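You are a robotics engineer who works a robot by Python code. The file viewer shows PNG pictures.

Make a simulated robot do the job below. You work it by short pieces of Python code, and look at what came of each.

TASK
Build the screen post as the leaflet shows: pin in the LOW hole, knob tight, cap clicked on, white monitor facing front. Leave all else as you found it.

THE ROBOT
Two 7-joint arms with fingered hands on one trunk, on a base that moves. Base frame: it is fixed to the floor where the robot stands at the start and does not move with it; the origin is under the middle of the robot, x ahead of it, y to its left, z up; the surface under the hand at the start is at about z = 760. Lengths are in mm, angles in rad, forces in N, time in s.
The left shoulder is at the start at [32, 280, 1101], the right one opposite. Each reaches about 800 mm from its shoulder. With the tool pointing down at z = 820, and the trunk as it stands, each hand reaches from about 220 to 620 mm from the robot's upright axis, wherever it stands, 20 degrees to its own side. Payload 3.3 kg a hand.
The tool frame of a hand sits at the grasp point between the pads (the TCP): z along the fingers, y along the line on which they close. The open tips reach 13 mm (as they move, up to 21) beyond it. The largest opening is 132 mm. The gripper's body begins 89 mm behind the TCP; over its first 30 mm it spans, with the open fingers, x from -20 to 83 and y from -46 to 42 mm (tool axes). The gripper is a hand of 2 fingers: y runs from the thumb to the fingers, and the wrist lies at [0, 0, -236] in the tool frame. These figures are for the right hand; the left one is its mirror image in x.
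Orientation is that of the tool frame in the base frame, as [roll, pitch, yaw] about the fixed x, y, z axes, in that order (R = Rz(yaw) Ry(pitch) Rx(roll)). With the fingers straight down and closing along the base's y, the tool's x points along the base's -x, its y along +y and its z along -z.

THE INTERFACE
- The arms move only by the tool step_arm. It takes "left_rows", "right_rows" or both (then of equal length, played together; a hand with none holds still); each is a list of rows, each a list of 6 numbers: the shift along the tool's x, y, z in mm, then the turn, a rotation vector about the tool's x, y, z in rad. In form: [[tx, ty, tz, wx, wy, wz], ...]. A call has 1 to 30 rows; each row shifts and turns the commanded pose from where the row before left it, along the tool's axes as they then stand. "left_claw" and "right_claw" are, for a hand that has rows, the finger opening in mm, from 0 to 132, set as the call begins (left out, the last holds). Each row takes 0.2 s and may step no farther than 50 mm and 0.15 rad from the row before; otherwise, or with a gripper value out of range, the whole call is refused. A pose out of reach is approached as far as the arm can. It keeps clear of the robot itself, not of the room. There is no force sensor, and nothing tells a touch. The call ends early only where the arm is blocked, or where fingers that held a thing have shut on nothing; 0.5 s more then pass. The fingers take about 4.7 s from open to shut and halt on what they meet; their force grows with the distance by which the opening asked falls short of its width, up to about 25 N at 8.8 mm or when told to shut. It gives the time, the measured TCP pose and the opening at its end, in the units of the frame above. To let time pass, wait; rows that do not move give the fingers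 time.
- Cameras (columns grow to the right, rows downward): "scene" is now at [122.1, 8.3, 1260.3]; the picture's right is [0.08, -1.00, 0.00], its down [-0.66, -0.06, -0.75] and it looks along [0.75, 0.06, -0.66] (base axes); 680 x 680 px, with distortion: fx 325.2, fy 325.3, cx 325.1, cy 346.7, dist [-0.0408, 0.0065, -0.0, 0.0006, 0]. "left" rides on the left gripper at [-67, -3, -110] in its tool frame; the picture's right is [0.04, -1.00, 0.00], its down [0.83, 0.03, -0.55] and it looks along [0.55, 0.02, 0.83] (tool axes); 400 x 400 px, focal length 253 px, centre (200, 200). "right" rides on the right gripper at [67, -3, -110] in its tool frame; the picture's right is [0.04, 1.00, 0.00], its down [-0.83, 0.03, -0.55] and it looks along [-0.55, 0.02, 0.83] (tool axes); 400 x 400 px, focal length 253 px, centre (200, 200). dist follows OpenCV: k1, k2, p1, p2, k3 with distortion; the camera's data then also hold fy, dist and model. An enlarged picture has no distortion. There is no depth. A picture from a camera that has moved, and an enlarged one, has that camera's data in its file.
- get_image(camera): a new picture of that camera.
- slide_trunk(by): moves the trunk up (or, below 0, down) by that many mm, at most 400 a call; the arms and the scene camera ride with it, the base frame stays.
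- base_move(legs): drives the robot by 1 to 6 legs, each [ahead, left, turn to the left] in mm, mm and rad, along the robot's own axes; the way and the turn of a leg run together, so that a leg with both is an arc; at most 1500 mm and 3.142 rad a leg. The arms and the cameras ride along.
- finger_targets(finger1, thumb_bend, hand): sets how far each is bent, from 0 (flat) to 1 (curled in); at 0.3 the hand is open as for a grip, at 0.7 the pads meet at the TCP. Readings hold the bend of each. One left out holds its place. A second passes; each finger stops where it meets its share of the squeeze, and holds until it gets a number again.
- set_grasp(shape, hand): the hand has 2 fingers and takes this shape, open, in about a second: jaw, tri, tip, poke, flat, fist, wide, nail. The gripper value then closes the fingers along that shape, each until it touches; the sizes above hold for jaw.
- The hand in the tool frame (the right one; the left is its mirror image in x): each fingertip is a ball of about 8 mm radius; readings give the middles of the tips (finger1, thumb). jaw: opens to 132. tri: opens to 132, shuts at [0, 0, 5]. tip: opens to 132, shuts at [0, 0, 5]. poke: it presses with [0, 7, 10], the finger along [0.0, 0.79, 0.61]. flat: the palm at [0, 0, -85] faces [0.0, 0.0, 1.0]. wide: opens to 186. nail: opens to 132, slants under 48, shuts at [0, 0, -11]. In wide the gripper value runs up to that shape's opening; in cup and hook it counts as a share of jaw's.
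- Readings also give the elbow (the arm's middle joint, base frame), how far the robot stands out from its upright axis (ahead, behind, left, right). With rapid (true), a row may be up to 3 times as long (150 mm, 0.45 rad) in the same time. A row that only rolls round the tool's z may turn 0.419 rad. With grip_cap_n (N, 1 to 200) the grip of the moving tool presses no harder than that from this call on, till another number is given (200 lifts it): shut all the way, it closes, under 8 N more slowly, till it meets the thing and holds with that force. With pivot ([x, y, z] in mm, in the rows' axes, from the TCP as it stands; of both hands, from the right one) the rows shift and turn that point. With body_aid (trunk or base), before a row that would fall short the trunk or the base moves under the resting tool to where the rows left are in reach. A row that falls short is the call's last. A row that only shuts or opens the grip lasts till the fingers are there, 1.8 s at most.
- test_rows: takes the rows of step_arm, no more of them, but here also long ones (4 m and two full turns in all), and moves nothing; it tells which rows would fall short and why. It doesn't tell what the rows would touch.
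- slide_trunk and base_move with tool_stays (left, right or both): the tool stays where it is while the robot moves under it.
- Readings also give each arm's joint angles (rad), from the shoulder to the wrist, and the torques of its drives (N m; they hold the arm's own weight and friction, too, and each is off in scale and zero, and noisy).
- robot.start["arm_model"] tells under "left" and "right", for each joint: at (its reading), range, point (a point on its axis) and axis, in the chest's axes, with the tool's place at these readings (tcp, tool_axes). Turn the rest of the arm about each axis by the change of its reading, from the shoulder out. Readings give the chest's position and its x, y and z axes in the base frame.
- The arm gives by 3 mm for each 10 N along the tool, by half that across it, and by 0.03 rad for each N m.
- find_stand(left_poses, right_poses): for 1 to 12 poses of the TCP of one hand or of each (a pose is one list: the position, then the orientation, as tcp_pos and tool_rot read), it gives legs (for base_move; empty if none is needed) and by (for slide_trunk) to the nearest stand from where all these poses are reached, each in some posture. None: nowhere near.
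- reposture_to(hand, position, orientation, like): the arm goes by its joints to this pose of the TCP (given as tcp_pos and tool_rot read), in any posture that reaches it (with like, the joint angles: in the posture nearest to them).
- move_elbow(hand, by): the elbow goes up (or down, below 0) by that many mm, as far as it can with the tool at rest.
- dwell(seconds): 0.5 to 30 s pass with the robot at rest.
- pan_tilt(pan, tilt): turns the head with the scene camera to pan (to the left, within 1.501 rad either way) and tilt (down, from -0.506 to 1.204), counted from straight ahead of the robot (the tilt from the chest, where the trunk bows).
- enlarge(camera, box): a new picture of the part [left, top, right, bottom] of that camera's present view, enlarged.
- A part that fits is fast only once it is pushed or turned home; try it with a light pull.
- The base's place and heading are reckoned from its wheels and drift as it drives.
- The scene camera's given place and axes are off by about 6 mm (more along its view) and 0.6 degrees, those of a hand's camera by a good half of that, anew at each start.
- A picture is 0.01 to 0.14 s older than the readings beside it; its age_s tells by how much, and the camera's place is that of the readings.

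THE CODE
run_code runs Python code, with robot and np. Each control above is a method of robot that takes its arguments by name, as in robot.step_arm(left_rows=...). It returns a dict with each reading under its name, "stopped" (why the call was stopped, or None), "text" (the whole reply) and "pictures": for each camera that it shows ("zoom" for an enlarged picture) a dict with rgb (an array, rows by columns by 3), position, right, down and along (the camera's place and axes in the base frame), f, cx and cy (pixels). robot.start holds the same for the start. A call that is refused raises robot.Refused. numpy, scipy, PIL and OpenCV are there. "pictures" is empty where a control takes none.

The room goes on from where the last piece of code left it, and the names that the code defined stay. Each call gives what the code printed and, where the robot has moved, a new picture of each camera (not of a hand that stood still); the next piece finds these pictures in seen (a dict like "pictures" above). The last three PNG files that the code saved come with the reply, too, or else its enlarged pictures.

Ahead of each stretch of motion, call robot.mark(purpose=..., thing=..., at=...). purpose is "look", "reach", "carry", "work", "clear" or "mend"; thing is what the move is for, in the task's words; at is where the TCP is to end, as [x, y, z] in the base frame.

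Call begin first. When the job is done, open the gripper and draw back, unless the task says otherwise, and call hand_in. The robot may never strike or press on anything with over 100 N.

Request:
begin()

```text
The code runs in /workdir/runs/start0.
time: 0.0
left_tcp_pos: [354.4, 204.6, 968.0]
left_tool_rot: [-3.141, -0.002, -3.14]
left_gripper_width: 131.7
left_shape: jaw
left_bend: [0.3, 0.3]
left_fingertips: [[-0.4, 73.9, 4.7], [-0.6, -74.6, 4.9]]
left_joint angles: [2.313, 0.471, -1.784, 1.932, -1.461, 0.599, -1.712]
left_joint torques: [11.32, -0.8, 4.21, -1.72, 0.04, 0.0, -0.03]
left_elbow: [249.8, 388.0, 1266.4]
right_tcp_pos: [398.4, -91.8, 950.3]
right_tool_rot: [-3.138, 0.001, -3.141]
right_gripper_width: 131.7
right_shape: jaw
right_bend: [0.3, 0.3]
right_fingertips: [[0.0, 73.7, 4.8], [0.0, -74.2, 5.1]]
right_joint angles: [2.19, 0.061, -1.785, 1.464, -1.461, 0.572, 1.374]
right_joint torques: [15.03, 0.44, 3.08, -0.94, -0.05, 0.11, -0.14]
right_elbow: [281.6, -269.1, 1250.8]
trunk travel left (down, up): [-383.0, 378.0]
robot x, y, heading: [-0.5, -0.3, -0.001]
stands out: [446.0, 280.0, 450.0, 339.0]
chest position: [15.9, 0.4, 1100.7]
chest axes: [[0.998, 0.0, -0.0637], [0.0, 1.0, -0.0007], [0.0637, 0.0007, 0.998]]
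head pan, tilt: [0.084, 0.723]
at 0 s; pictures: scene, right, left
```

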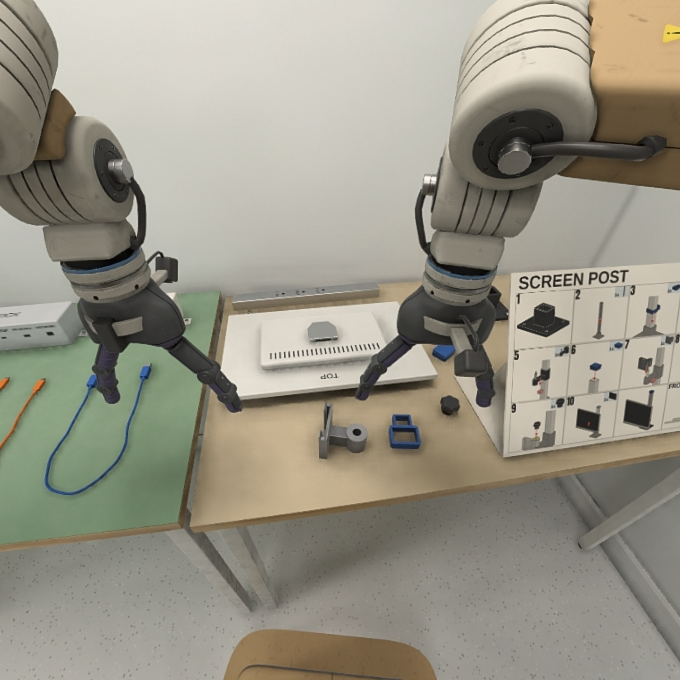

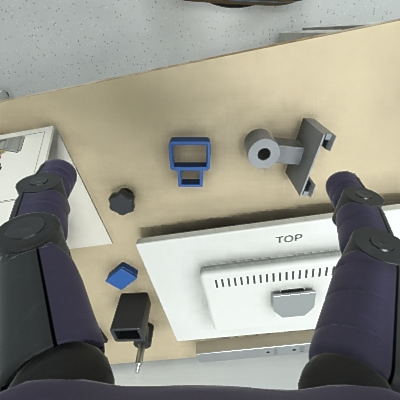

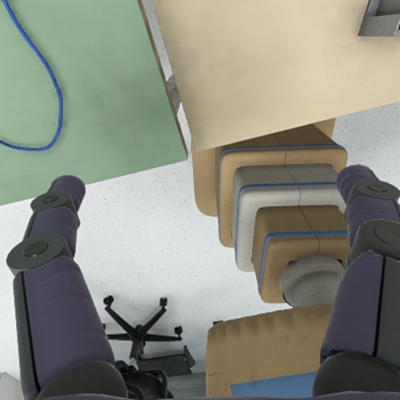

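```python
from PIL import Image
import os
def save(p,name):
    Image.fromarray(np.asarray(p['rgb']).astype(np.uint8)).save(name)
def zoom(cam,box,name):
    r=robot.enlarge(camera=cam,box=box)
    p=r['pictures']['zoom']; save(p,name); return p
z1=zoom('scene',[495,260,680,460],'z1.png')
print({k:(v if k!='rgb' else v.shape) for k,v in z1.items()})
z2=zoom('scene',[210,260,450,480],'z2.png')
print(robot.start.keys())
print(robot.start['arm_model'])
```

```text
{'position': array([ 122.1,    8.3, 1260.3]), 'right': array([ 8.360e-02, -9.965e-01,  3.000e-04]), 'down': array([-0.6615, -0.0558, -0.7479]), 'along': array([ 0.7453,  0.0623, -0.6638]), 'f': 1058.2, 'cx': -542.6, 'cy': 294.4, 'age_s': 0.038, 'rgb': (680, 680, 3)}
dict_keys(['stopped', 'text', 'time', 'left_tcp_pos', 'left_tool_rot', 'left_gripper_width', 'left_shape', 'left_bend', 'left_fingertips', 'left_joint angles', 'left_joint torques', 'left_elbow', 'right_tcp_pos', 'right_tool_rot', 'right_gripper_width', 'right_shape', 'right_bend', 'right_fingertips', 'right_joint angles', 'right_joint torques', 'right_elbow', 'trunk travel left (down, up)', 'robot x, y, heading', 'stands out', 'chest position', 'chest axes', 'head pan, tilt', 'pictures', 'arm_model'])
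{'left': {'at': [2.31186, 0.47106, -1.78408, 1.93156, -1.46014, 0.59865, -1.71217], 'range': [[-1.15192, 2.96706], [-0.40143, 2.56563], [-2.56563, 2.56563], [0.03491, 2.51327], [-1.46608, 1.46608], [-2.00713, 2.00713], [-3.00197, 3.00197]], 'point': [[15.5, 213.4, 0.9], [15.5, 279.5, 0.9], [72.7, 319.1, 53.8], [219.5, 386.8, 181.1], [282.8, 197.1, 183.0], [326.0, 202.8, 127.3], [329.7, 202.8, 72.4]], 'axis': [[0.0, -1.0, -0.0007], [-0.678, -0.0005, 0.7351], [-0.655, -0.4534, -0.6045], [0.592, 0.1892, -0.7834], [-0.7786, -0.1167, -0.6166], [-0.1414, 0.9899, -0.0088], [-0.0663, -0.0006, 0.9978]], 'slides': [False, False, False, False, False, False, False], 'tcp': [341.7, 202.9, -108.5], 'tool_axes': [[-0.9978, -0.0007, -0.0663], [-0.0008, 1.0, 0.0006], [0.0663, 0.0006, -0.9978]]}, 'right': {'at': [2.19109, 0.06091, -1.78512, 1.46416, -1.46154, 0.5716, 1.37392], 'range': [[-1.15192, 2.96706], [-0.40143, 2.56563], [-2.56563, 2.56563], [0.03491, 2.51327], [-1.46608, 1.46608], [-2.00713, 2.00713], [-3.00197, 3.00197]], 'point': [[15.5, -214.9, 0.6], [15.5, -281.0, 0.6], [86.2, -286.3, 51.5], [256.2, -271.2, 166.6], [329.5, -85.1, 168.7], [371.0, -92.6, 111.8], [374.6, -92.5, 57.0]], 'axis': [[0.0, -1.0, -0.0007], [0.5846, 0.0006, -0.8113], [0.8098, -0.0613, 0.5835], [-0.5607, 0.2117, 0.8005], [0.7869, -0.1647, 0.5947], [0.1951, 0.9807, 0.0135], [0.0667, 0.0004, -0.9978]], 'slides': [False, False, False, False, False, False, False], 'tcp': [386.7, -92.5, -124.0], 'tool_axes': [[-0.9978, 0.0, -0.0667], [-0.0001, 1.0, 0.0004], [0.0667, 0.0004, -0.9978]]}}
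at 0 s; pictures: z1.png, z2.png
```

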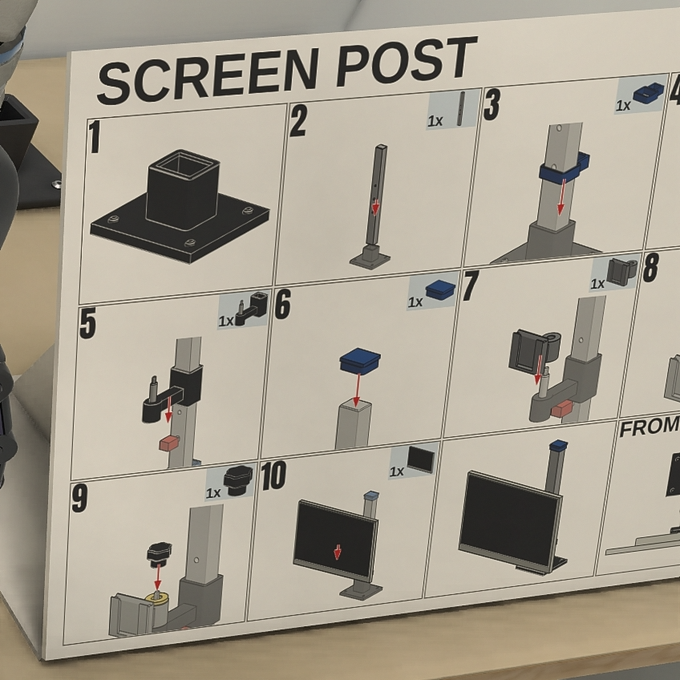

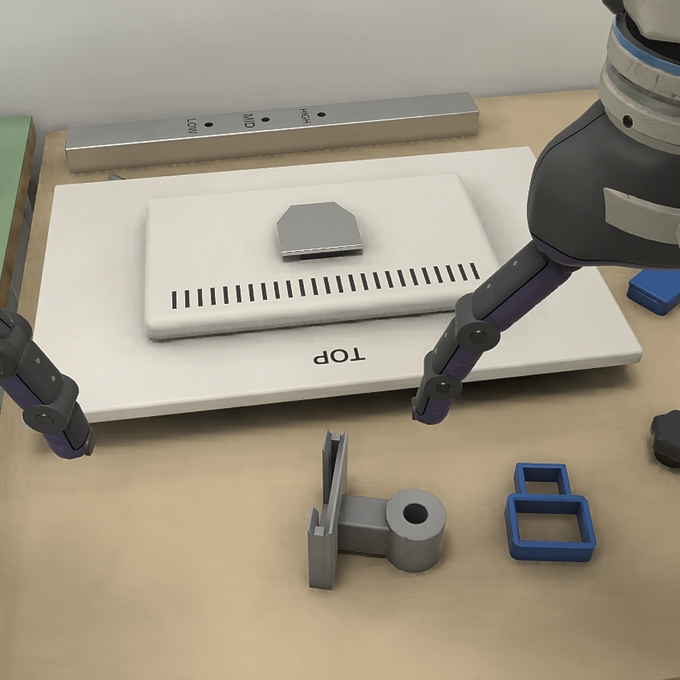

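```python
P0=dict(robot.start['pictures'])
robot.mark(purpose="look",thing="leaflet",at=robot.start['right_tcp_pos'])
r=robot.pan_tilt(pan=-0.55,tilt=0.65)
print(r['text'])
```

```text
time: 1.4
left_tcp_pos: [354.4, 204.8, 968.0]
left_tool_rot: [-3.139, -0.002, -3.14]
left_gripper_width: 131.7
left_shape: jaw
left_bend: [0.3, 0.3]
left_fingertips: [[-0.4, 73.9, 4.7], [-0.6, -74.6, 4.9]]
left_joint angles: [2.311, 0.471, -1.784, 1.93, -1.461, 0.599, -1.714]
left_joint torques: [11.11, -0.71, 4.24, -1.84, 0.05, 0.0, -0.05]
left_elbow: [249.0, 387.4, 1267.4]
right_tcp_pos: [398.9, -92.1, 950.1]
right_tool_rot: [-3.138, 0.001, -3.141]
right_gripper_width: 131.7
right_shape: jaw
right_bend: [0.3, 0.3]
right_fingertips: [[0.0, 73.7, 4.8], [0.0, -74.2, 5.1]]
right_joint angles: [2.19, 0.059, -1.787, 1.459, -1.463, 0.572, 1.37]
right_joint torques: [14.9, 0.63, 3.31, -0.84, -0.02, 0.07, -0.17]
right_elbow: [281.6, -269.1, 1250.8]
trunk travel left (down, up): [-383.0, 378.0]
robot x, y, heading: [-0.5, -0.3, -0.001]
stands out: [446.0, 280.0, 450.0, 338.0]
chest position: [15.9, 0.3, 1100.7]
chest axes: [[0.998, 0.0, -0.0637], [0.0, 1.0, -0.0007], [0.0637, 0.0007, 0.998]]
head pan, tilt: [-0.55, 0.651]
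at 1 s; pictures: scene
```

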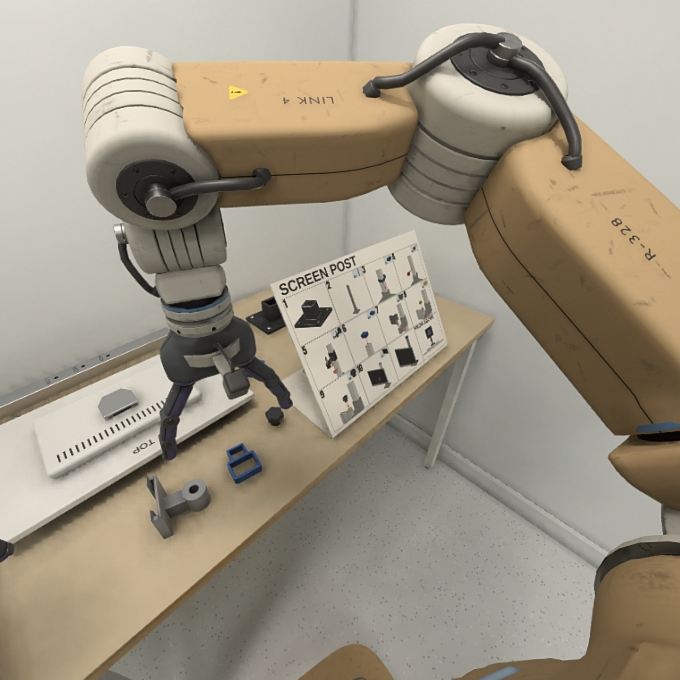

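```python
S1=seen['scene']
a=zoom('scene',[355,235,445,325],'z1.png')
b=zoom('scene',[370,290,460,380],'z2.png')
c=zoom('scene',[265,225,465,440],'z3.png')
```

```text
at 1 s; pictures: z1.png, z2.png, z3.png
```

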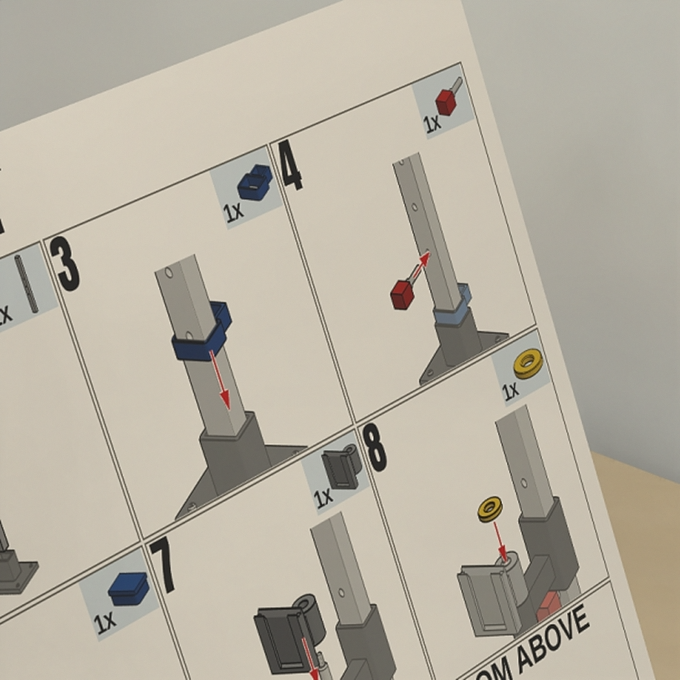

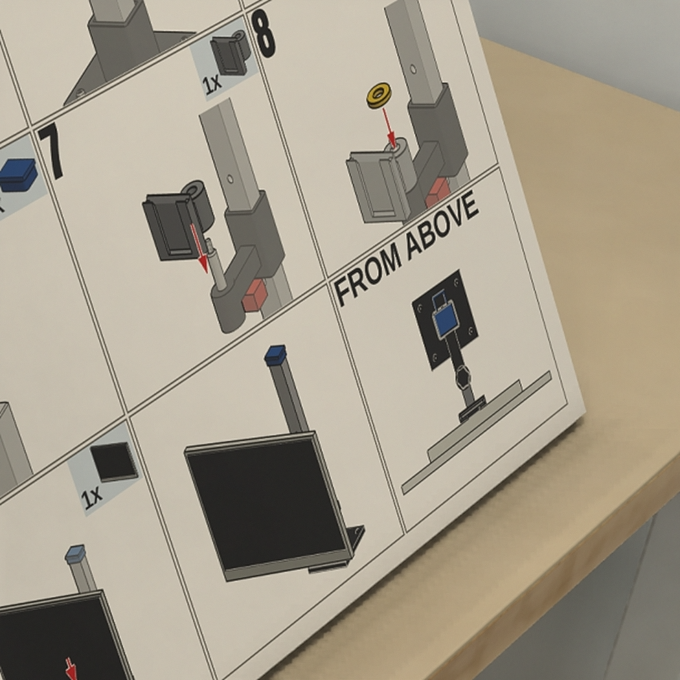

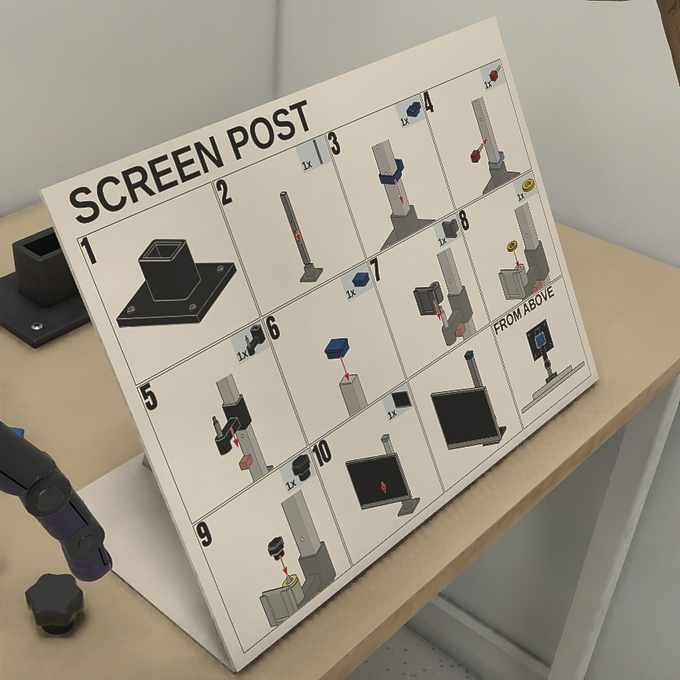

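```python
import cv2
from scipy.spatial.transform import Rotation as Rot
np.set_printoptions(precision=3,suppress=True,linewidth=150)
print({k:(v if k!='rgb' else v.shape) for k,v in S1.items()})
def ray(p,u,v):
    f=p['f']; fy=p.get('fy',f)
    if p.get('dist') is not None:
        K=np.array([[f,0,p['cx']],[0,fy,p['cy']],[0,0,1.]])
        x,y=cv2.undistortPoints(np.array([[[u,v]]],float),K,np.array(p['dist'],float))[0,0]
    else:
        x=(u-p['cx'])/f; y=(v-p['cy'])/fy
    d=x*np.array(p['right'])+y*np.array(p['down'])+np.array(p['along'])
    return np.array(p['position'],float),d/np.linalg.norm(d)
def onz(p,u,v,z):
    o,d=ray(p,u,v); return o+d*(z-o[2])/d[2]
def proj(p,X):
    X=np.atleast_2d(np.array(X,float))-np.array(p['position'])
    x=X@np.array(p['right']);y=X@np.array(p['down']);z=X@np.array(p['along'])
    x=x/z;y=y/z
    if p.get('dist') is not None:
        k1,k2,p1,p2,k3=p['dist'];r2=x*x+y*y;s=1+k1*r2+k2*r2**2+k3*r2**3
        x,y=x*s+2*p1*x*y+p2*(r2+2*x*x),y*s+p1*(r2+2*y*y)+2*p2*x*y
    return np.stack([p['f']*x+p['cx'],p.get('fy',p['f'])*y+p['cy']],1).squeeze()
def tri(*obs):
    A=np.zeros((3,3));b=np.zeros(3);rs=[]
    for p,u,v in obs:
        o,d=ray(p,u,v);M=np.eye(3)-np.outer(d,d);A+=M;b+=M@o;rs.append((o,M))
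    X=np.linalg.solve(A,b)
    return X,[round(float(np.linalg.norm(M@(X-o))),1) for o,M in rs]
# rectify leaflet
src=np.float32([[44,187],[495,17],[598,381],[238,671]])
W,H=2000,1500
dst=np.float32([[0,0],[W,0],[W,H],[0,H]])
out=np.zeros((H,W,3),np.uint8)
dirs=[ray(c,*s) for s in src]
for x0 in range(265,450,60):
  for y0 in range(225,440,60):
    p=robot.enlarge(camera='scene',box=[x0-5,y0-5,x0+70,y0+70])['pictures']['zoom']
    s=np.float32([proj(p,o+d*500) for o,d in dirs])
    M=cv2.getPerspectiveTransform(s,dst)
    w=cv2.warpPerspective(np.asarray(p['rgb']).astype(np.uint8),M,(W,H),flags=cv2.INTER_CUBIC)
    m=cv2.warpPerspective(np.ones((680,680),np.uint8),M,(W,H))
    m=cv2.erode(m,np.ones((9,9),np.uint8))
    out[m>0]=w[m>0]
Image.fromarray(out[100:1080,:1020]).save('l1.png')
Image.fromarray(out[100:1080,980:]).save('l2.png')
Image.fromarray(out[1000:,:]).save('l3.png')
```

```text
{'position': array([ 111.9,  -46.9, 1266.9]), 'right': array([-0.523, -0.852,  0.003]), 'down': array([-0.519,  0.316, -0.794]), 'along': array([ 0.676, -0.417, -0.608]), 'f': 325.2, 'cx': 325.1, 'cy': 346.7, 'fy': 325.3, 'dist': array([-0.041,  0.006, -0.   ,  0.001,  0.   ]), 'model': 'radial', 'age_s': 0.053, 'rgb': (680, 680, 3)}
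at 1 s; pictures: l1.png, l2.png, l3.png
```

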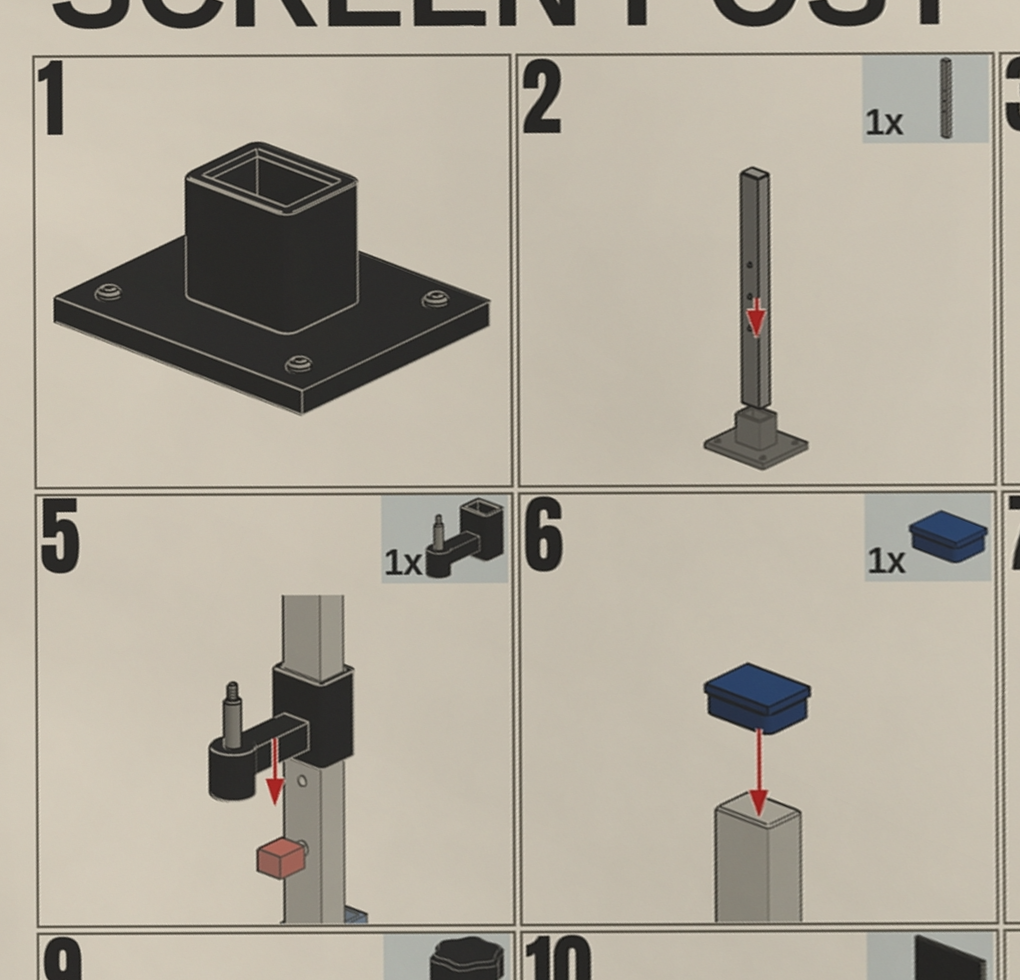

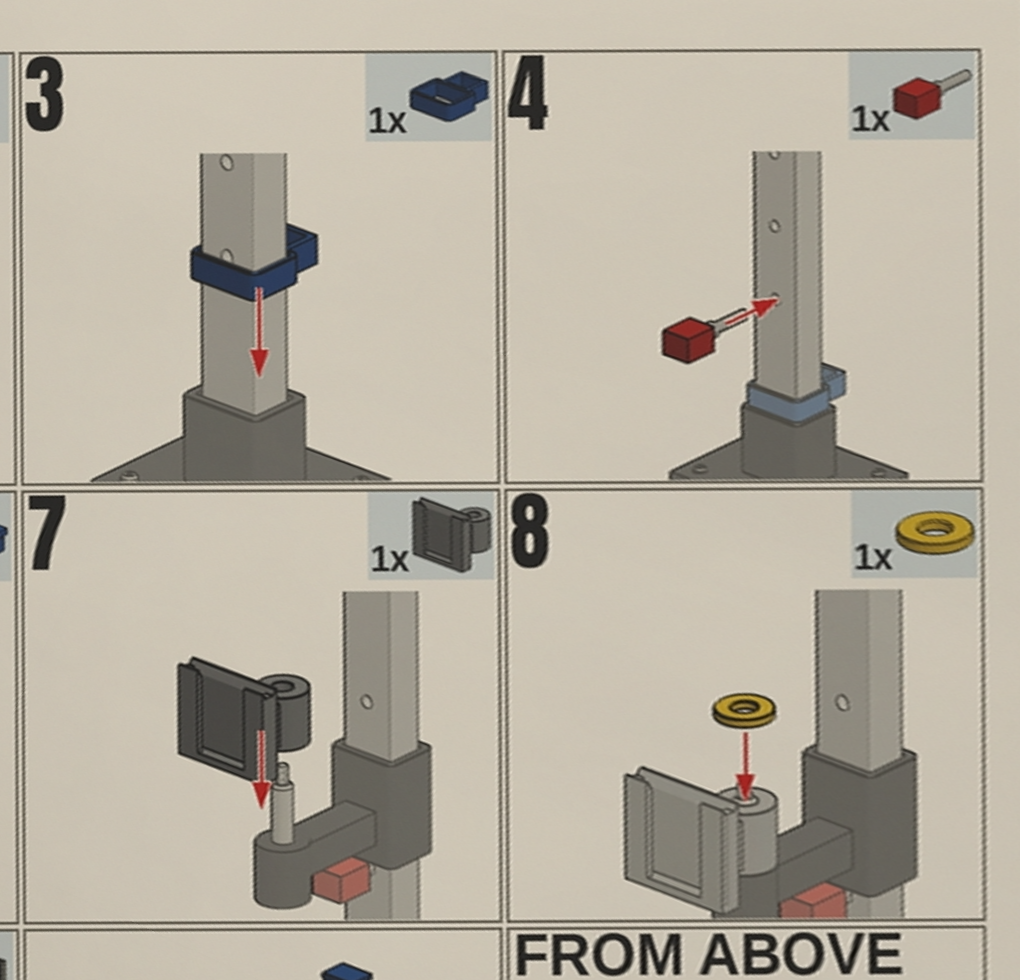

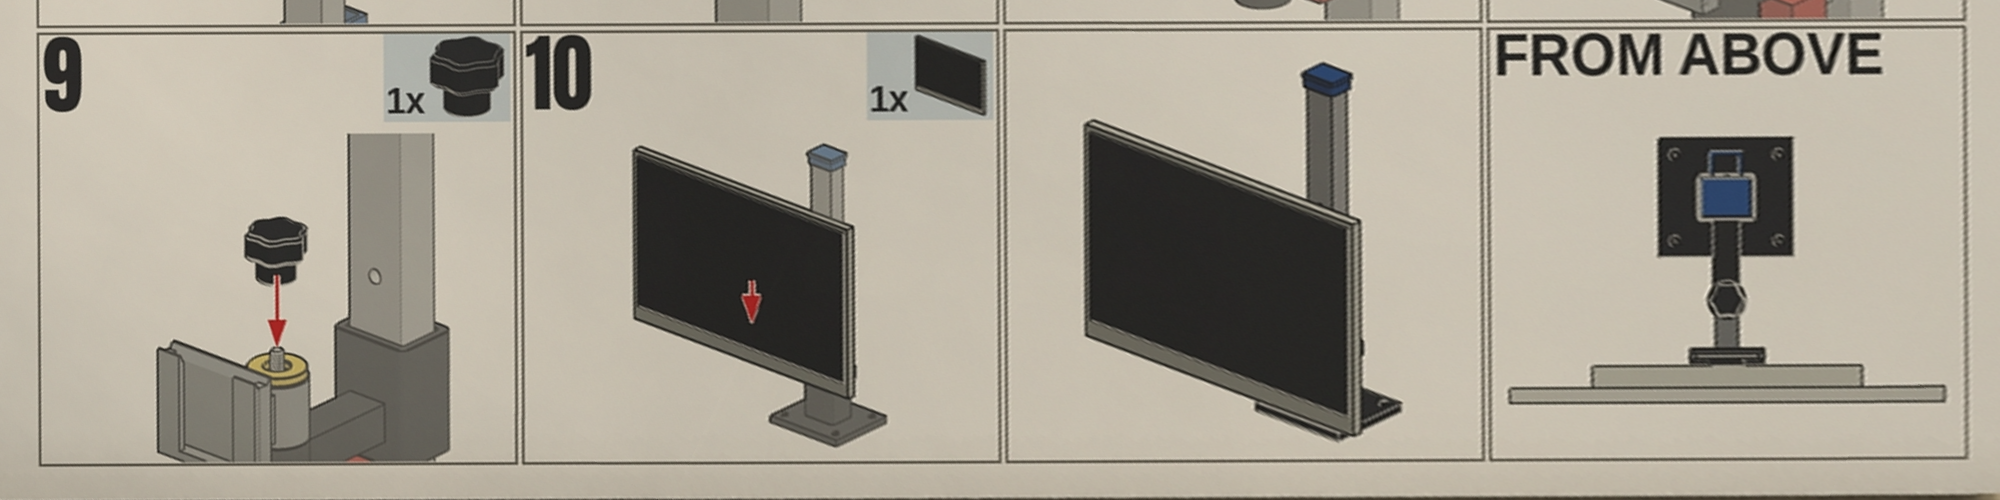

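```python
R1=zoom('right',[70,230,230,390],'z1.png')
R2=zoom('right',[150,90,350,240],'z2.png')
R3=zoom('right',[180,240,340,400],'z3.png')
s=P0['scene']
for n,uv,z in [('tabFL',(190,527),760),('tabFR',(680,450),760),('tabBL',(224,297),760),('tabB',(510,274),760),('leafBL',(503,456),760),('leafbaseback',(455,374),760),('knob',(450,404),780),('clip',(404,436),775),('head',(356,432),790),('cap',(444,350),775),('postL',(233,299),785),('postR',(378,286),785)]:
    print(n,onz(s,*uv,z))
for n,uv,z in [('tabFRcorner',(494,320),760),('leafBL',(335,437),760),('leafBR',(448,346),760),('footcorner',(268,333),765),('knob',(274,414),780)]:
    print(n,onz(S1,*uv,z))
print(tri((z1,72,53),(c,44,187)))
```

```text
tabFL [276.815 216.957 760.   ]
tabFR [ 462.901 -590.936  760.   ]
tabBL [870.019 356.733 760.   ]
tabB [1077.347 -497.409  760.   ]
leafBL [ 430.252 -269.487  760.   ]
leafbaseback [ 619.781 -227.69   760.   ]
knob [ 520.369 -192.428  780.   ]
clip [ 447.358 -101.037  775.   ]
head [438.706 -17.554 790.   ]
cap [ 678.211 -211.712  775.   ]
postL [825.055 312.217 785.   ]
postR [922.904 -73.082 785.   ]
tabFRcorner [ 528.914 -881.651  760.   ]
leafBL [ 427.153 -263.807  760.   ]
leafBR [ 512.744 -667.828  760.   ]
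footcorner [ 801.628 -291.5    765.   ]
knob [ 521.775 -183.423  780.   ]
(array([ 533.797, -211.205, 1045.492]), [0.0, 0.0])
at 1 s; pictures: z1.png, z2.png, z3.png
```

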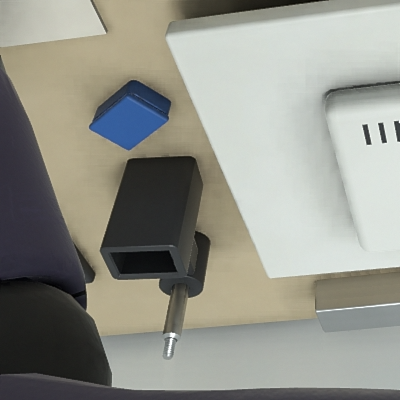

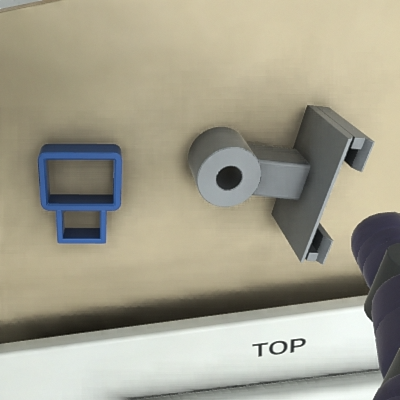

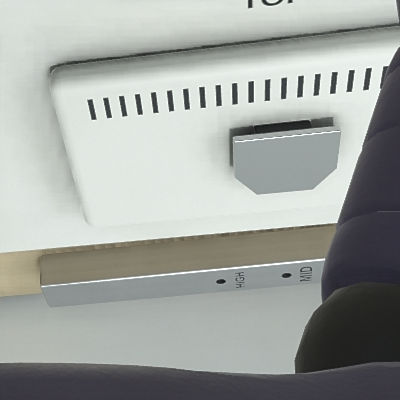

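```python
print('head hole',tri((z2,415,513),(R2,229,178)))
print('clip small corner a',tri((z2,516,464),(R2,105,243)))
print('clip small corner b',tri((z2,566,464),(R2,57,243)))
print('mon top right corner',tri((z2,642,349),(R1,166,35)))
print('mon bot right corner',tri((z2,528,147),(R1,269,277)))
print('post R top front',tri((z2,479,110),(R3,41,286)))
print('post R top back',tri((z2,469,92),(R3,47,306)))
print('post R bot front',tri((z2,478,133),(R3,41,255)))
print('HIGH',tri((z2,321,114),(R3,221,282)))
print('MID',tri((z2,265,119),(R3,286.5,275.5)))
print('tongue',tri((z2,362,246),(R3,233,139)))
AM=robot.start['arm_model']
def fk_chest(h,q,allp=False):
    m=AM[h];R=np.eye(3);t=np.zeros(3);P=[];A=[]
    for i in range(7):
        p=np.array(m['point'][i]);a=np.array(m['axis'][i]);a=a/np.linalg.norm(a)
        P.append(R@p+t);A.append(R@a)
        Ri=Rot.from_rotvec(a*(q[i]-m['at'][i])).as_matrix()
        t=R@(p-Ri@p)+t;R=R@Ri
    X=R@np.array(m['tcp'])+t;RT=R@np.array(m['tool_axes']).T
    return (X,RT,np.array(P),np.array(A)) if allp else (X,RT)
for h in ('left','right'):
    X,RT,P,A=fk_chest(h,np.zeros(7),True);print(h,X,RT,P,A,sep='\n')
a=zoom('scene',[90,300,310,520],'z1.png')
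a=zoom('scene',[235,280,305,350],'z2.png'); F1=a
a=zoom('left',[180,100,400,400],'z3.png')
```

```text
head hole (array([443.984, -17.12 , 787.406]), [3.5, 3.5])
clip small corner a (array([504.658, -85.325, 762.448]), [3.6, 3.6])
clip small corner b (array([ 505.617, -117.928,  764.082]), [3.3, 3.3])
mon top right corner (array([ 560.656, -166.157,  820.406]), [1.9, 1.9])
mon bot right corner (array([ 809.637, -114.02 ,  812.054]), [1.9, 1.9])
post R top front (array([899.096, -76.633, 793.16 ]), [1.6, 1.6])
post R top back (array([938.489, -69.308, 790.433]), [2.6, 2.6])
post R bot front (array([891.442, -77.451, 771.652]), [1.3, 1.3])
HIGH (array([888.678,  75.763, 789.471]), [3.6, 3.6])
MID (array([879.064, 129.73 , 787.343]), [3.9, 3.9])
tongue (array([640.509,  24.411, 831.421]), [2.9, 2.9])
left
[  18.795  279.971 -795.233]
[[ 0.     1.     0.004]
 [ 1.    -0.     0.001]
 [ 0.001  0.004 -1.   ]]
[[  15.5    213.4      0.9  ]
 [  15.466  279.5      0.978]
 [  15.896  279.531  -86.419]
 [  45.071  279.678 -290.105]
 [  17.556  279.716 -488.194]
 [  17.887  279.743 -558.913]
 [  18.065  279.822 -613.937]]
[[ 0.    -1.    -0.001]
 [ 1.     0.     0.004]
 [-0.004 -0.001  1.   ]
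 [-0.    -1.    -0.001]
 [ 1.    -0.     0.004]
 [-0.    -1.    -0.001]
 [-0.004 -0.001  1.   ]]
right
[  18.796 -280.379 -795.811]
[[ 0.     1.     0.004]
 [ 1.    -0.     0.001]
 [ 0.001  0.004 -1.   ]]
[[  15.5   -214.9      0.6  ]
 [  15.538 -281.       0.527]
 [  15.863 -280.89   -86.75 ]
 [  44.999 -280.755 -290.532]
 [  17.556 -280.587 -488.667]
 [  17.802 -280.507 -559.491]
 [  18.109 -280.526 -614.408]]
[[ 0.    -1.    -0.001]
 [-1.     0.    -0.004]
 [ 0.004  0.001 -1.   ]
 [-0.    -1.    -0.001]
 [-1.     0.    -0.004]
 [-0.    -1.    -0.001]
 [ 0.004  0.001 -1.   ]]
at 1 s; pictures: z1.png, z2.png, z3.png
```

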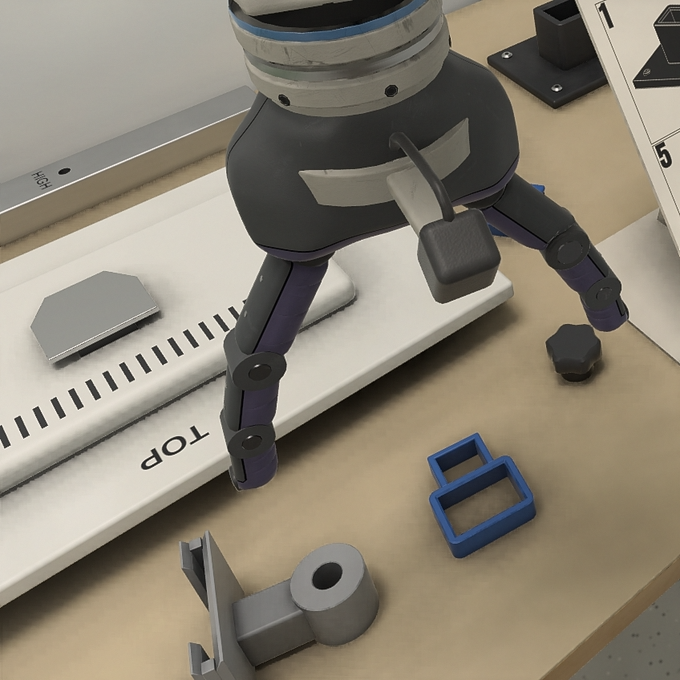

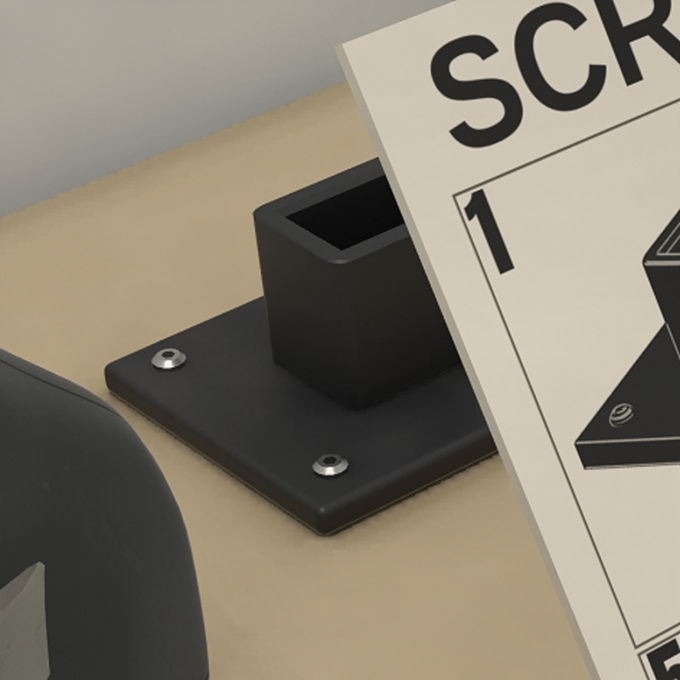

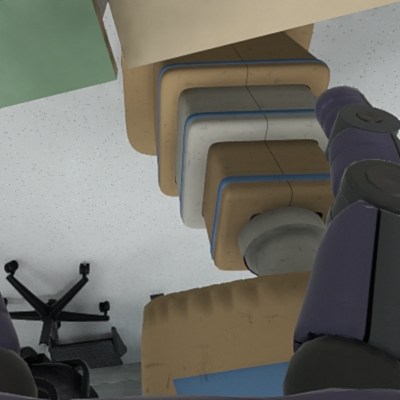

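```python
def onpl(p,u,v,n,d):
    o,r=ray(p,u,v);n=np.array(n,float);return o+r*(d-o@n)/(r@n)
for uv in [(247,62),(245,80),(256,92),(267,112),(269,140),(279,155),(286,178),(285,205),(290,215),(290,270)]:
    print(uv,onpl(a,*uv,[0,1,0],0))
print('base front',onz(s,330,630,200),onz(s,330,630,300),onz(s,245,635,250),onz(s,420,650,250))
# table frame
A_=onz(s,190,527,760);B_=onz(S1,494,320,760);C_=onz(S1,88,679,760);D_=onz(s,680,450,760)
print(A_,B_,C_,D_)
for p,q in ((A_,D_),(C_,B_),(A_,B_)): print(np.arctan2(q[0]-p[0],p[1]-q[1]))
TH=0.226
def Rz(a): return Rot.from_euler('z',a).as_matrix()
def Rx(a): return Rot.from_euler('x',a).as_matrix()
def Ry(a): return Rot.from_euler('y',a).as_matrix()
def T(X): return np.array(X)@Rz(TH)   # base->table
def B(X): return np.array(X,float)@Rz(TH).T
for n,X in [('A',A_),('B',B_),('foot FL',onz(F1,322,535,760)),('foot BL',onz(F1,106,392,760)),('foot FLtop',onz(F1,322,514,770)),('sock FL bot',onz(F1,354,410,770)),('sock BL bot',onz(F1,274,360,770)),('sock FL top',onz(F1,336,263,825)),('sock BL top',onz(F1,254,212,825)),('tableback',onz(F1,0,218,760)),('leaf top',[533.8,-211.2,1045.5]),('monTR',[560.6,-166.2,820]),('monBR',[809.6,-114,812]),('monTL',onz(z2,70,417,815)),('monBL',onz(z2,55,185,815)),('thing',onz(z2,113,177,770)),('postL',onz(z2,66,149,790)),('postLb',onz(z2,68,128,790)),('postR',onz(z2,479,110,790)),('postRb',onz(z2,469,92,790)),('low',onz(z2,208,124,790)),('mid',onz(z2,265,119,790)),('high',onz(z2,321,114,790)),('leg',onz(s,272,607,0)),('legR',onz(S1,430,467,0))]:
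    print(n,T(X))
```

```text
(247, 62) [177.532   0.    485.659]
(245, 80) [143.252   0.    490.058]
(256, 92) [150.428   0.    554.717]
(267, 112) [145.279   0.    614.697]
(269, 140) [110.71    0.    642.902]
(279, 155) [113.21    0.    685.042]
(286, 178) [ 99.258  -0.    719.89 ]
(285, 205) [ 62.999   0.    736.335]
(290, 215) [ 62.638   0.    754.82 ]
(290, 270) [ -5.875   0.    793.17 ]
base front [244.088   6.165 200.   ] [232.583   6.366 300.   ] [210.834 207.061 250.   ] [ 218.065 -204.674  250.   ]
[276.815 216.957 760.   ] [ 528.914 -881.651  760.   ] [291.439 153.982 760.   ] [ 462.901 -590.936  760.   ]
0.22638573791296232
0.22540692484564911
0.22556551454386867
A [318.392 149.411 760.   ]
B [ 317.902 -977.751  760.   ]
foot FL [ 714.13  -461.754  760.   ]
foot BL [ 818.386 -459.883  760.   ]
foot FLtop [ 710.091 -460.046  770.   ]
sock FL bot [ 746.1   -498.123  770.   ]
sock BL bot [ 784.345 -497.561  770.   ]
sock FL top [ 737.477 -492.158  825.   ]
sock BL top [ 776.483 -492.595  825.   ]
tableback [ 930.205 -493.53   760.   ]
leaf top [ 472.9   -325.444 1045.5  ]
monTR [ 509.102 -287.593  820.   ]
monBR [ 763.467 -292.517  812.   ]
monTL [506.184  87.358 815.   ]
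monBL [758.306 116.004 815.   ]
thing [827.903  77.771 770.   ]
postL [849.877 117.999 790.   ]
postLb [885.809 118.601 790.   ]
postR [ 862.038 -276.128  790.   ]
postRb [ 896.626 -275.266  790.   ]
low [874.073 -13.231 790.   ]
mid [875.245 -67.925 790.   ]
high [ 876.572 -122.506  790.   ]
leg [342.154 115.924   0.   ]
legR [ 343.952 -956.273   -0.   ]
at 1 s; pictures: none, as the robot has not moved
```

```python
for uv,z in [((222,190),720),((228,182),720),((218,225),720),((215,260),720),((186,125),615),((193,117),615),((184,215),615),((161,75),486),((168,67),486),((325,62),486),((160,185),486),((123,60),250),((125,140),250),((150,155),250)]:
    print(uv,onz(a,*uv,z))
w1=T(onz(S1,440,470,0));w2=T(onz(S1,590,578,0));print(w1,w2)
o,d=ray(S1,352,30);print(T(o),T(d))
o=T(o);d=T(d);t=np.linalg.solve(np.array([d[:2],-(w2-w1)[:2]]).T,(w1-o)[:2]);print('corner',o+d*t[0])
for uv in [(226,678),(232,650),(245,634),(270,629),(400,641),(425,655),(437,678)]: print(onz(s,*uv,250))
print('chest',[onpl(a,*uv,[1,0,0],90) for uv in [(150,300),(300,273),(143,390)]])
b=zoom('left',[340,0,400,60],'z3.png')
```

```text
(222, 190) [ 80.2    87.454 720.   ]
(228, 182) [ 95.246  80.59  720.   ]
(218, 225) [  6.084  85.853 720.   ]
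(215, 260) [-81.796  82.25  720.   ]
(186, 125) [126.291 127.48  615.   ]
(193, 117) [141.016 116.985 615.   ]
(184, 215) [-83.886 121.6   615.   ]
(161, 75) [158.186 159.2   486.   ]
(168, 67) [173.771 146.224 486.   ]
(325, 62) [ 171.793 -144.458  486.   ]
(160, 185) [-120.916  159.963  486.   ]
(123, 60) [ 98.802 240.196 250.   ]
(125, 140) [-152.394  248.487  250.   ]
(150, 155) [-211.883  174.404  250.   ]
[ 305.428 -974.282    0.   ] [-274.079 -970.893    0.   ]
[  98.545  -70.782 1266.9  ] [ 0.664 -0.735  0.136]
corner [ 917.55  -977.862 1434.619]
[133.464 230.315 250.   ]
[181.201 230.307 250.   ]
[212.662 207.532 250.   ]
[227.539 149.989 250.   ]
[ 230.99  -159.537  250.   ]
[ 209.999 -215.135  250.   ]
[ 172.738 -236.743  250.   ]
chest [array([ 90.   , 198.228, 886.854]), array([ 90.   ,  36.211, 860.935]), array([ 90.   , 207.362, 963.848])]
at 1 s; pictures: z3.png
```

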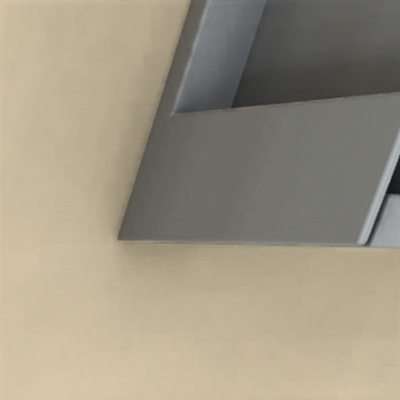

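```python
def toolR(zdir,ydir):
    z=np.array(zdir,float);z/=np.linalg.norm(z);y=np.array(ydir,float);y=y-z*(y@z);y/=np.linalg.norm(y)
    return np.column_stack([np.cross(y,z),y,z])
def rod(a,t):
    K=np.array([[0,-a[2],a[1]],[a[2],0,-a[0]],[-a[1],a[0],0]]);return np.eye(3)+np.sin(t)*K+(1-np.cos(t))*K@K
_AM={h:dict(P=np.array(m['point']),A=np.array(m['axis'])/np.linalg.norm(m['axis'],axis=1)[:,None],at=np.array(m['at']),tcp=np.array(m['tcp']),R=Rot.from_matrix(np.array(m['tool_axes']).T).as_matrix(),lo=np.array(m['range'])[:,0],hi=np.array(m['range'])[:,1]) for h,m in AM.items()}
def fk(h,q):
    m=_AM[h];R=np.eye(3);t=np.zeros(3);P=[];A=[]
    for i in range(7):
        p=m['P'][i];a=m['A'][i];P.append(R@p+t);A.append(R@a)
        Ri=rod(a,q[i]-m['at'][i]);t=R@(p-Ri@p)+t;R=R@Ri
    return R@m['tcp']+t,R@m['R'],np.array(P),np.array(A)
def ik(h,X,R,q0,it=60,ns=0.1):
    m=_AM[h];q=np.array(q0,float);mid=(m['lo']+m['hi'])/2;hr=(m['hi']-m['lo'])/2
    for k in range(it):
        x,r,P,A=fk(h,q)
        e=np.r_[(X-x)/200,Rot.from_matrix(R@r.T).as_rotvec()]
        J=np.vstack([np.cross(A,x-P).T/200,A.T])
        Jp=J.T@np.linalg.inv(J@J.T+0.003*np.eye(6))
        dq=Jp@e
        if k<it-8: dq=dq-(np.eye(7)-Jp@J)@(ns*((q-mid)/hr)**5)*3
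        n=np.abs(dq).max()
        if n>0.4:dq*=0.4/n
        q=np.clip(q+dq,m['lo'],m['hi'])
    x,r,P,A=fk(h,q)
    return q,np.linalg.norm(X-x)+200*Rot.from_matrix(R@r.T).magnitude(),P
def chestT(u,v,phi,hh):
    return np.array([u,v,0])+Rz(phi)@np.array([16.4,0.7,1100.7+hh]),Rz(phi)@Ry(0.0637)
rng=np.random.default_rng(0)
def solve(h,ch,X,R,n=6,seeds=None):
    c,Rc=ch;m=_AM[h];out=[]
    for q0 in (seeds or [m['at'],[1,0.5,0,1,0,0,0],[1.5,0.8,-1.5,1,-1,0,-1.5],[1.5,0.8,-1.5,1,-1,0,1.5]])+[rng.uniform(m['lo'],m['hi']) for _ in range(n)]:
        q,e,P=ik(h,Rc.T@(np.array(X)-c),Rc.T@R,q0)
        if e<2: out.append((min(np.min(q-m['lo']),np.min(m['hi']-q)),q,P@Rc.T+c))
    out.sort(key=lambda t:-t[0]);return out
d2r=np.pi/180
def sl(az,s): return np.array([np.sin(s*d2r)*np.cos(az*d2r),np.sin(s*d2r)*np.sin(az*d2r),-np.cos(s*d2r)])
def hv(az): return np.array([np.cos(az*d2r),np.sin(az*d2r),0])
poses=[('postpick+',(875,-140,775),sl(90,35),hv(0),50),('postput+',(762,-522,1100),sl(0,55),hv(-90),150),
('postpick-',(875,-140,775),sl(90,35),hv(180),50),('postput-',(762,-522,1100),sl(0,55),hv(90),150),
('cliptop',(762,-522,1200),sl(0,35),hv(-90),250),('cliplow',(762,-522,835),sl(0,35),hv(-90),250),('clippick',(413,-200,768),sl(-13,35),hv(-103),250),
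('pinput',(720,-522,900),sl(0,30),hv(-90),150),
('armpick',(740,-340,782),sl(200,15),hv(110),150),('armtop',(707,-522,1230),sl(0,15),hv(-90),250),
('cap',(762,-522,1200),sl(0,0),hv(-90),250),('knob',(677,-522,1000),sl(0,0),hv(-90),150),('mon',(600,-522,1130),sl(0,0),hv(0),250)]
for st in [(120,-377,-60*d2r),(130,-330,-70*d2r)]:
  print(st)
  for n,X,z,y,hh in poses:
    o=solve('left',chestT(*st,hh),X,toolR(z,y),n=3)
    print(n,*( (round(o[0][0],2),o[0][1],o[0][2][3].round()) if o else ['none']))
```

```text
(120, -377, -1.0471975511965976)
postpick+ 0.48 [ 1.371  0.812  2.079  0.517  0.981  0.742 -2.055] [ 663. -300. 1091.]
postput+ none
postpick- 0.32 [ 0.742  1.063  0.03   0.358 -1.066 -1.438 -1.944] [ 655. -233. 1059.]
postput- none
cliptop 0.03 [-0.61   2.54   0.547  1.869 -1.271  0.016  2.02 ] [ 597. -338. 1530.]
cliplow 0.86 [ 0.593  0.7   -0.879  1.235 -0.61  -1.142  0.721] [ 595. -297. 1156.]
clippick 0.3 [-0.849  0.292 -0.784  1.58   1.158 -0.316 -0.674] [ 329.  -49. 1160.]
pinput 0.13 [ 0.305  0.368 -0.005  1.903 -0.265 -1.881 -0.317] [ 516. -293.  994.]
armpick 0.41 [ 1.115  1.23  -1.67   1.057 -1.054  0.377 -1.891] [ 661. -224. 1187.]
armtop 0.02 [-0.48   2.547  0.53   1.723 -1.238  0.487  1.841] [ 584. -318. 1552.]
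cap 0.17 [2.388 0.177 2.395 1.275 0.803 0.972 2.666] [ 549. -420. 1530.]
knob 0.16 [-0.776  2.409  0.525  1.717 -1.002  0.448  1.88 ] [ 630. -332. 1384.]
mon 0.14 [ 2.28   0.824 -2.161  1.972 -1.323  0.357 -2.602] [ 640. -322. 1468.]
(130, -330, -1.2217304763960306)
postpick+ 0.33 [ 1.27   0.796  1.859  0.796  1.138  0.404 -1.992] [ 676. -346. 1078.]
postput+ none
postpick- 0.5 [1.364 0.785 1.972 0.901 0.971 0.51  0.989] [ 676. -355. 1091.]
postput- none
cliptop none
cliplow 0.76 [ 0.459  0.776 -0.721  1.305 -0.707 -1.193  0.874] [ 620. -298. 1156.]
clippick 0.28 [-0.875  0.083 -0.697  1.53   1.185 -0.263 -0.689] [ 334.  -54. 1160.]
pinput 0.08 [ 1.912 -0.319  2.423  1.971  0.269 -0.165  2.885] [ 430. -550. 1309.]
armpick 0.56 [ 0.764  1.447 -1.408  1.29  -0.907  0.348 -1.713] [ 688. -209. 1205.]
armtop none
cap 0.1 [-0.535  2.466  0.165  1.348 -1.091  0.825  1.572] [ 624. -346. 1526.]
knob 0.28 [-0.633  2.29   0.379  1.82  -1.004  0.409  1.976] [ 654. -331. 1388.]
mon 0.2 [-0.534  2.368  0.479  2.084 -1.003  0.416 -2.429] [ 635. -332. 1517.]
at 1 s; pictures: none, as the robot has not moved
```

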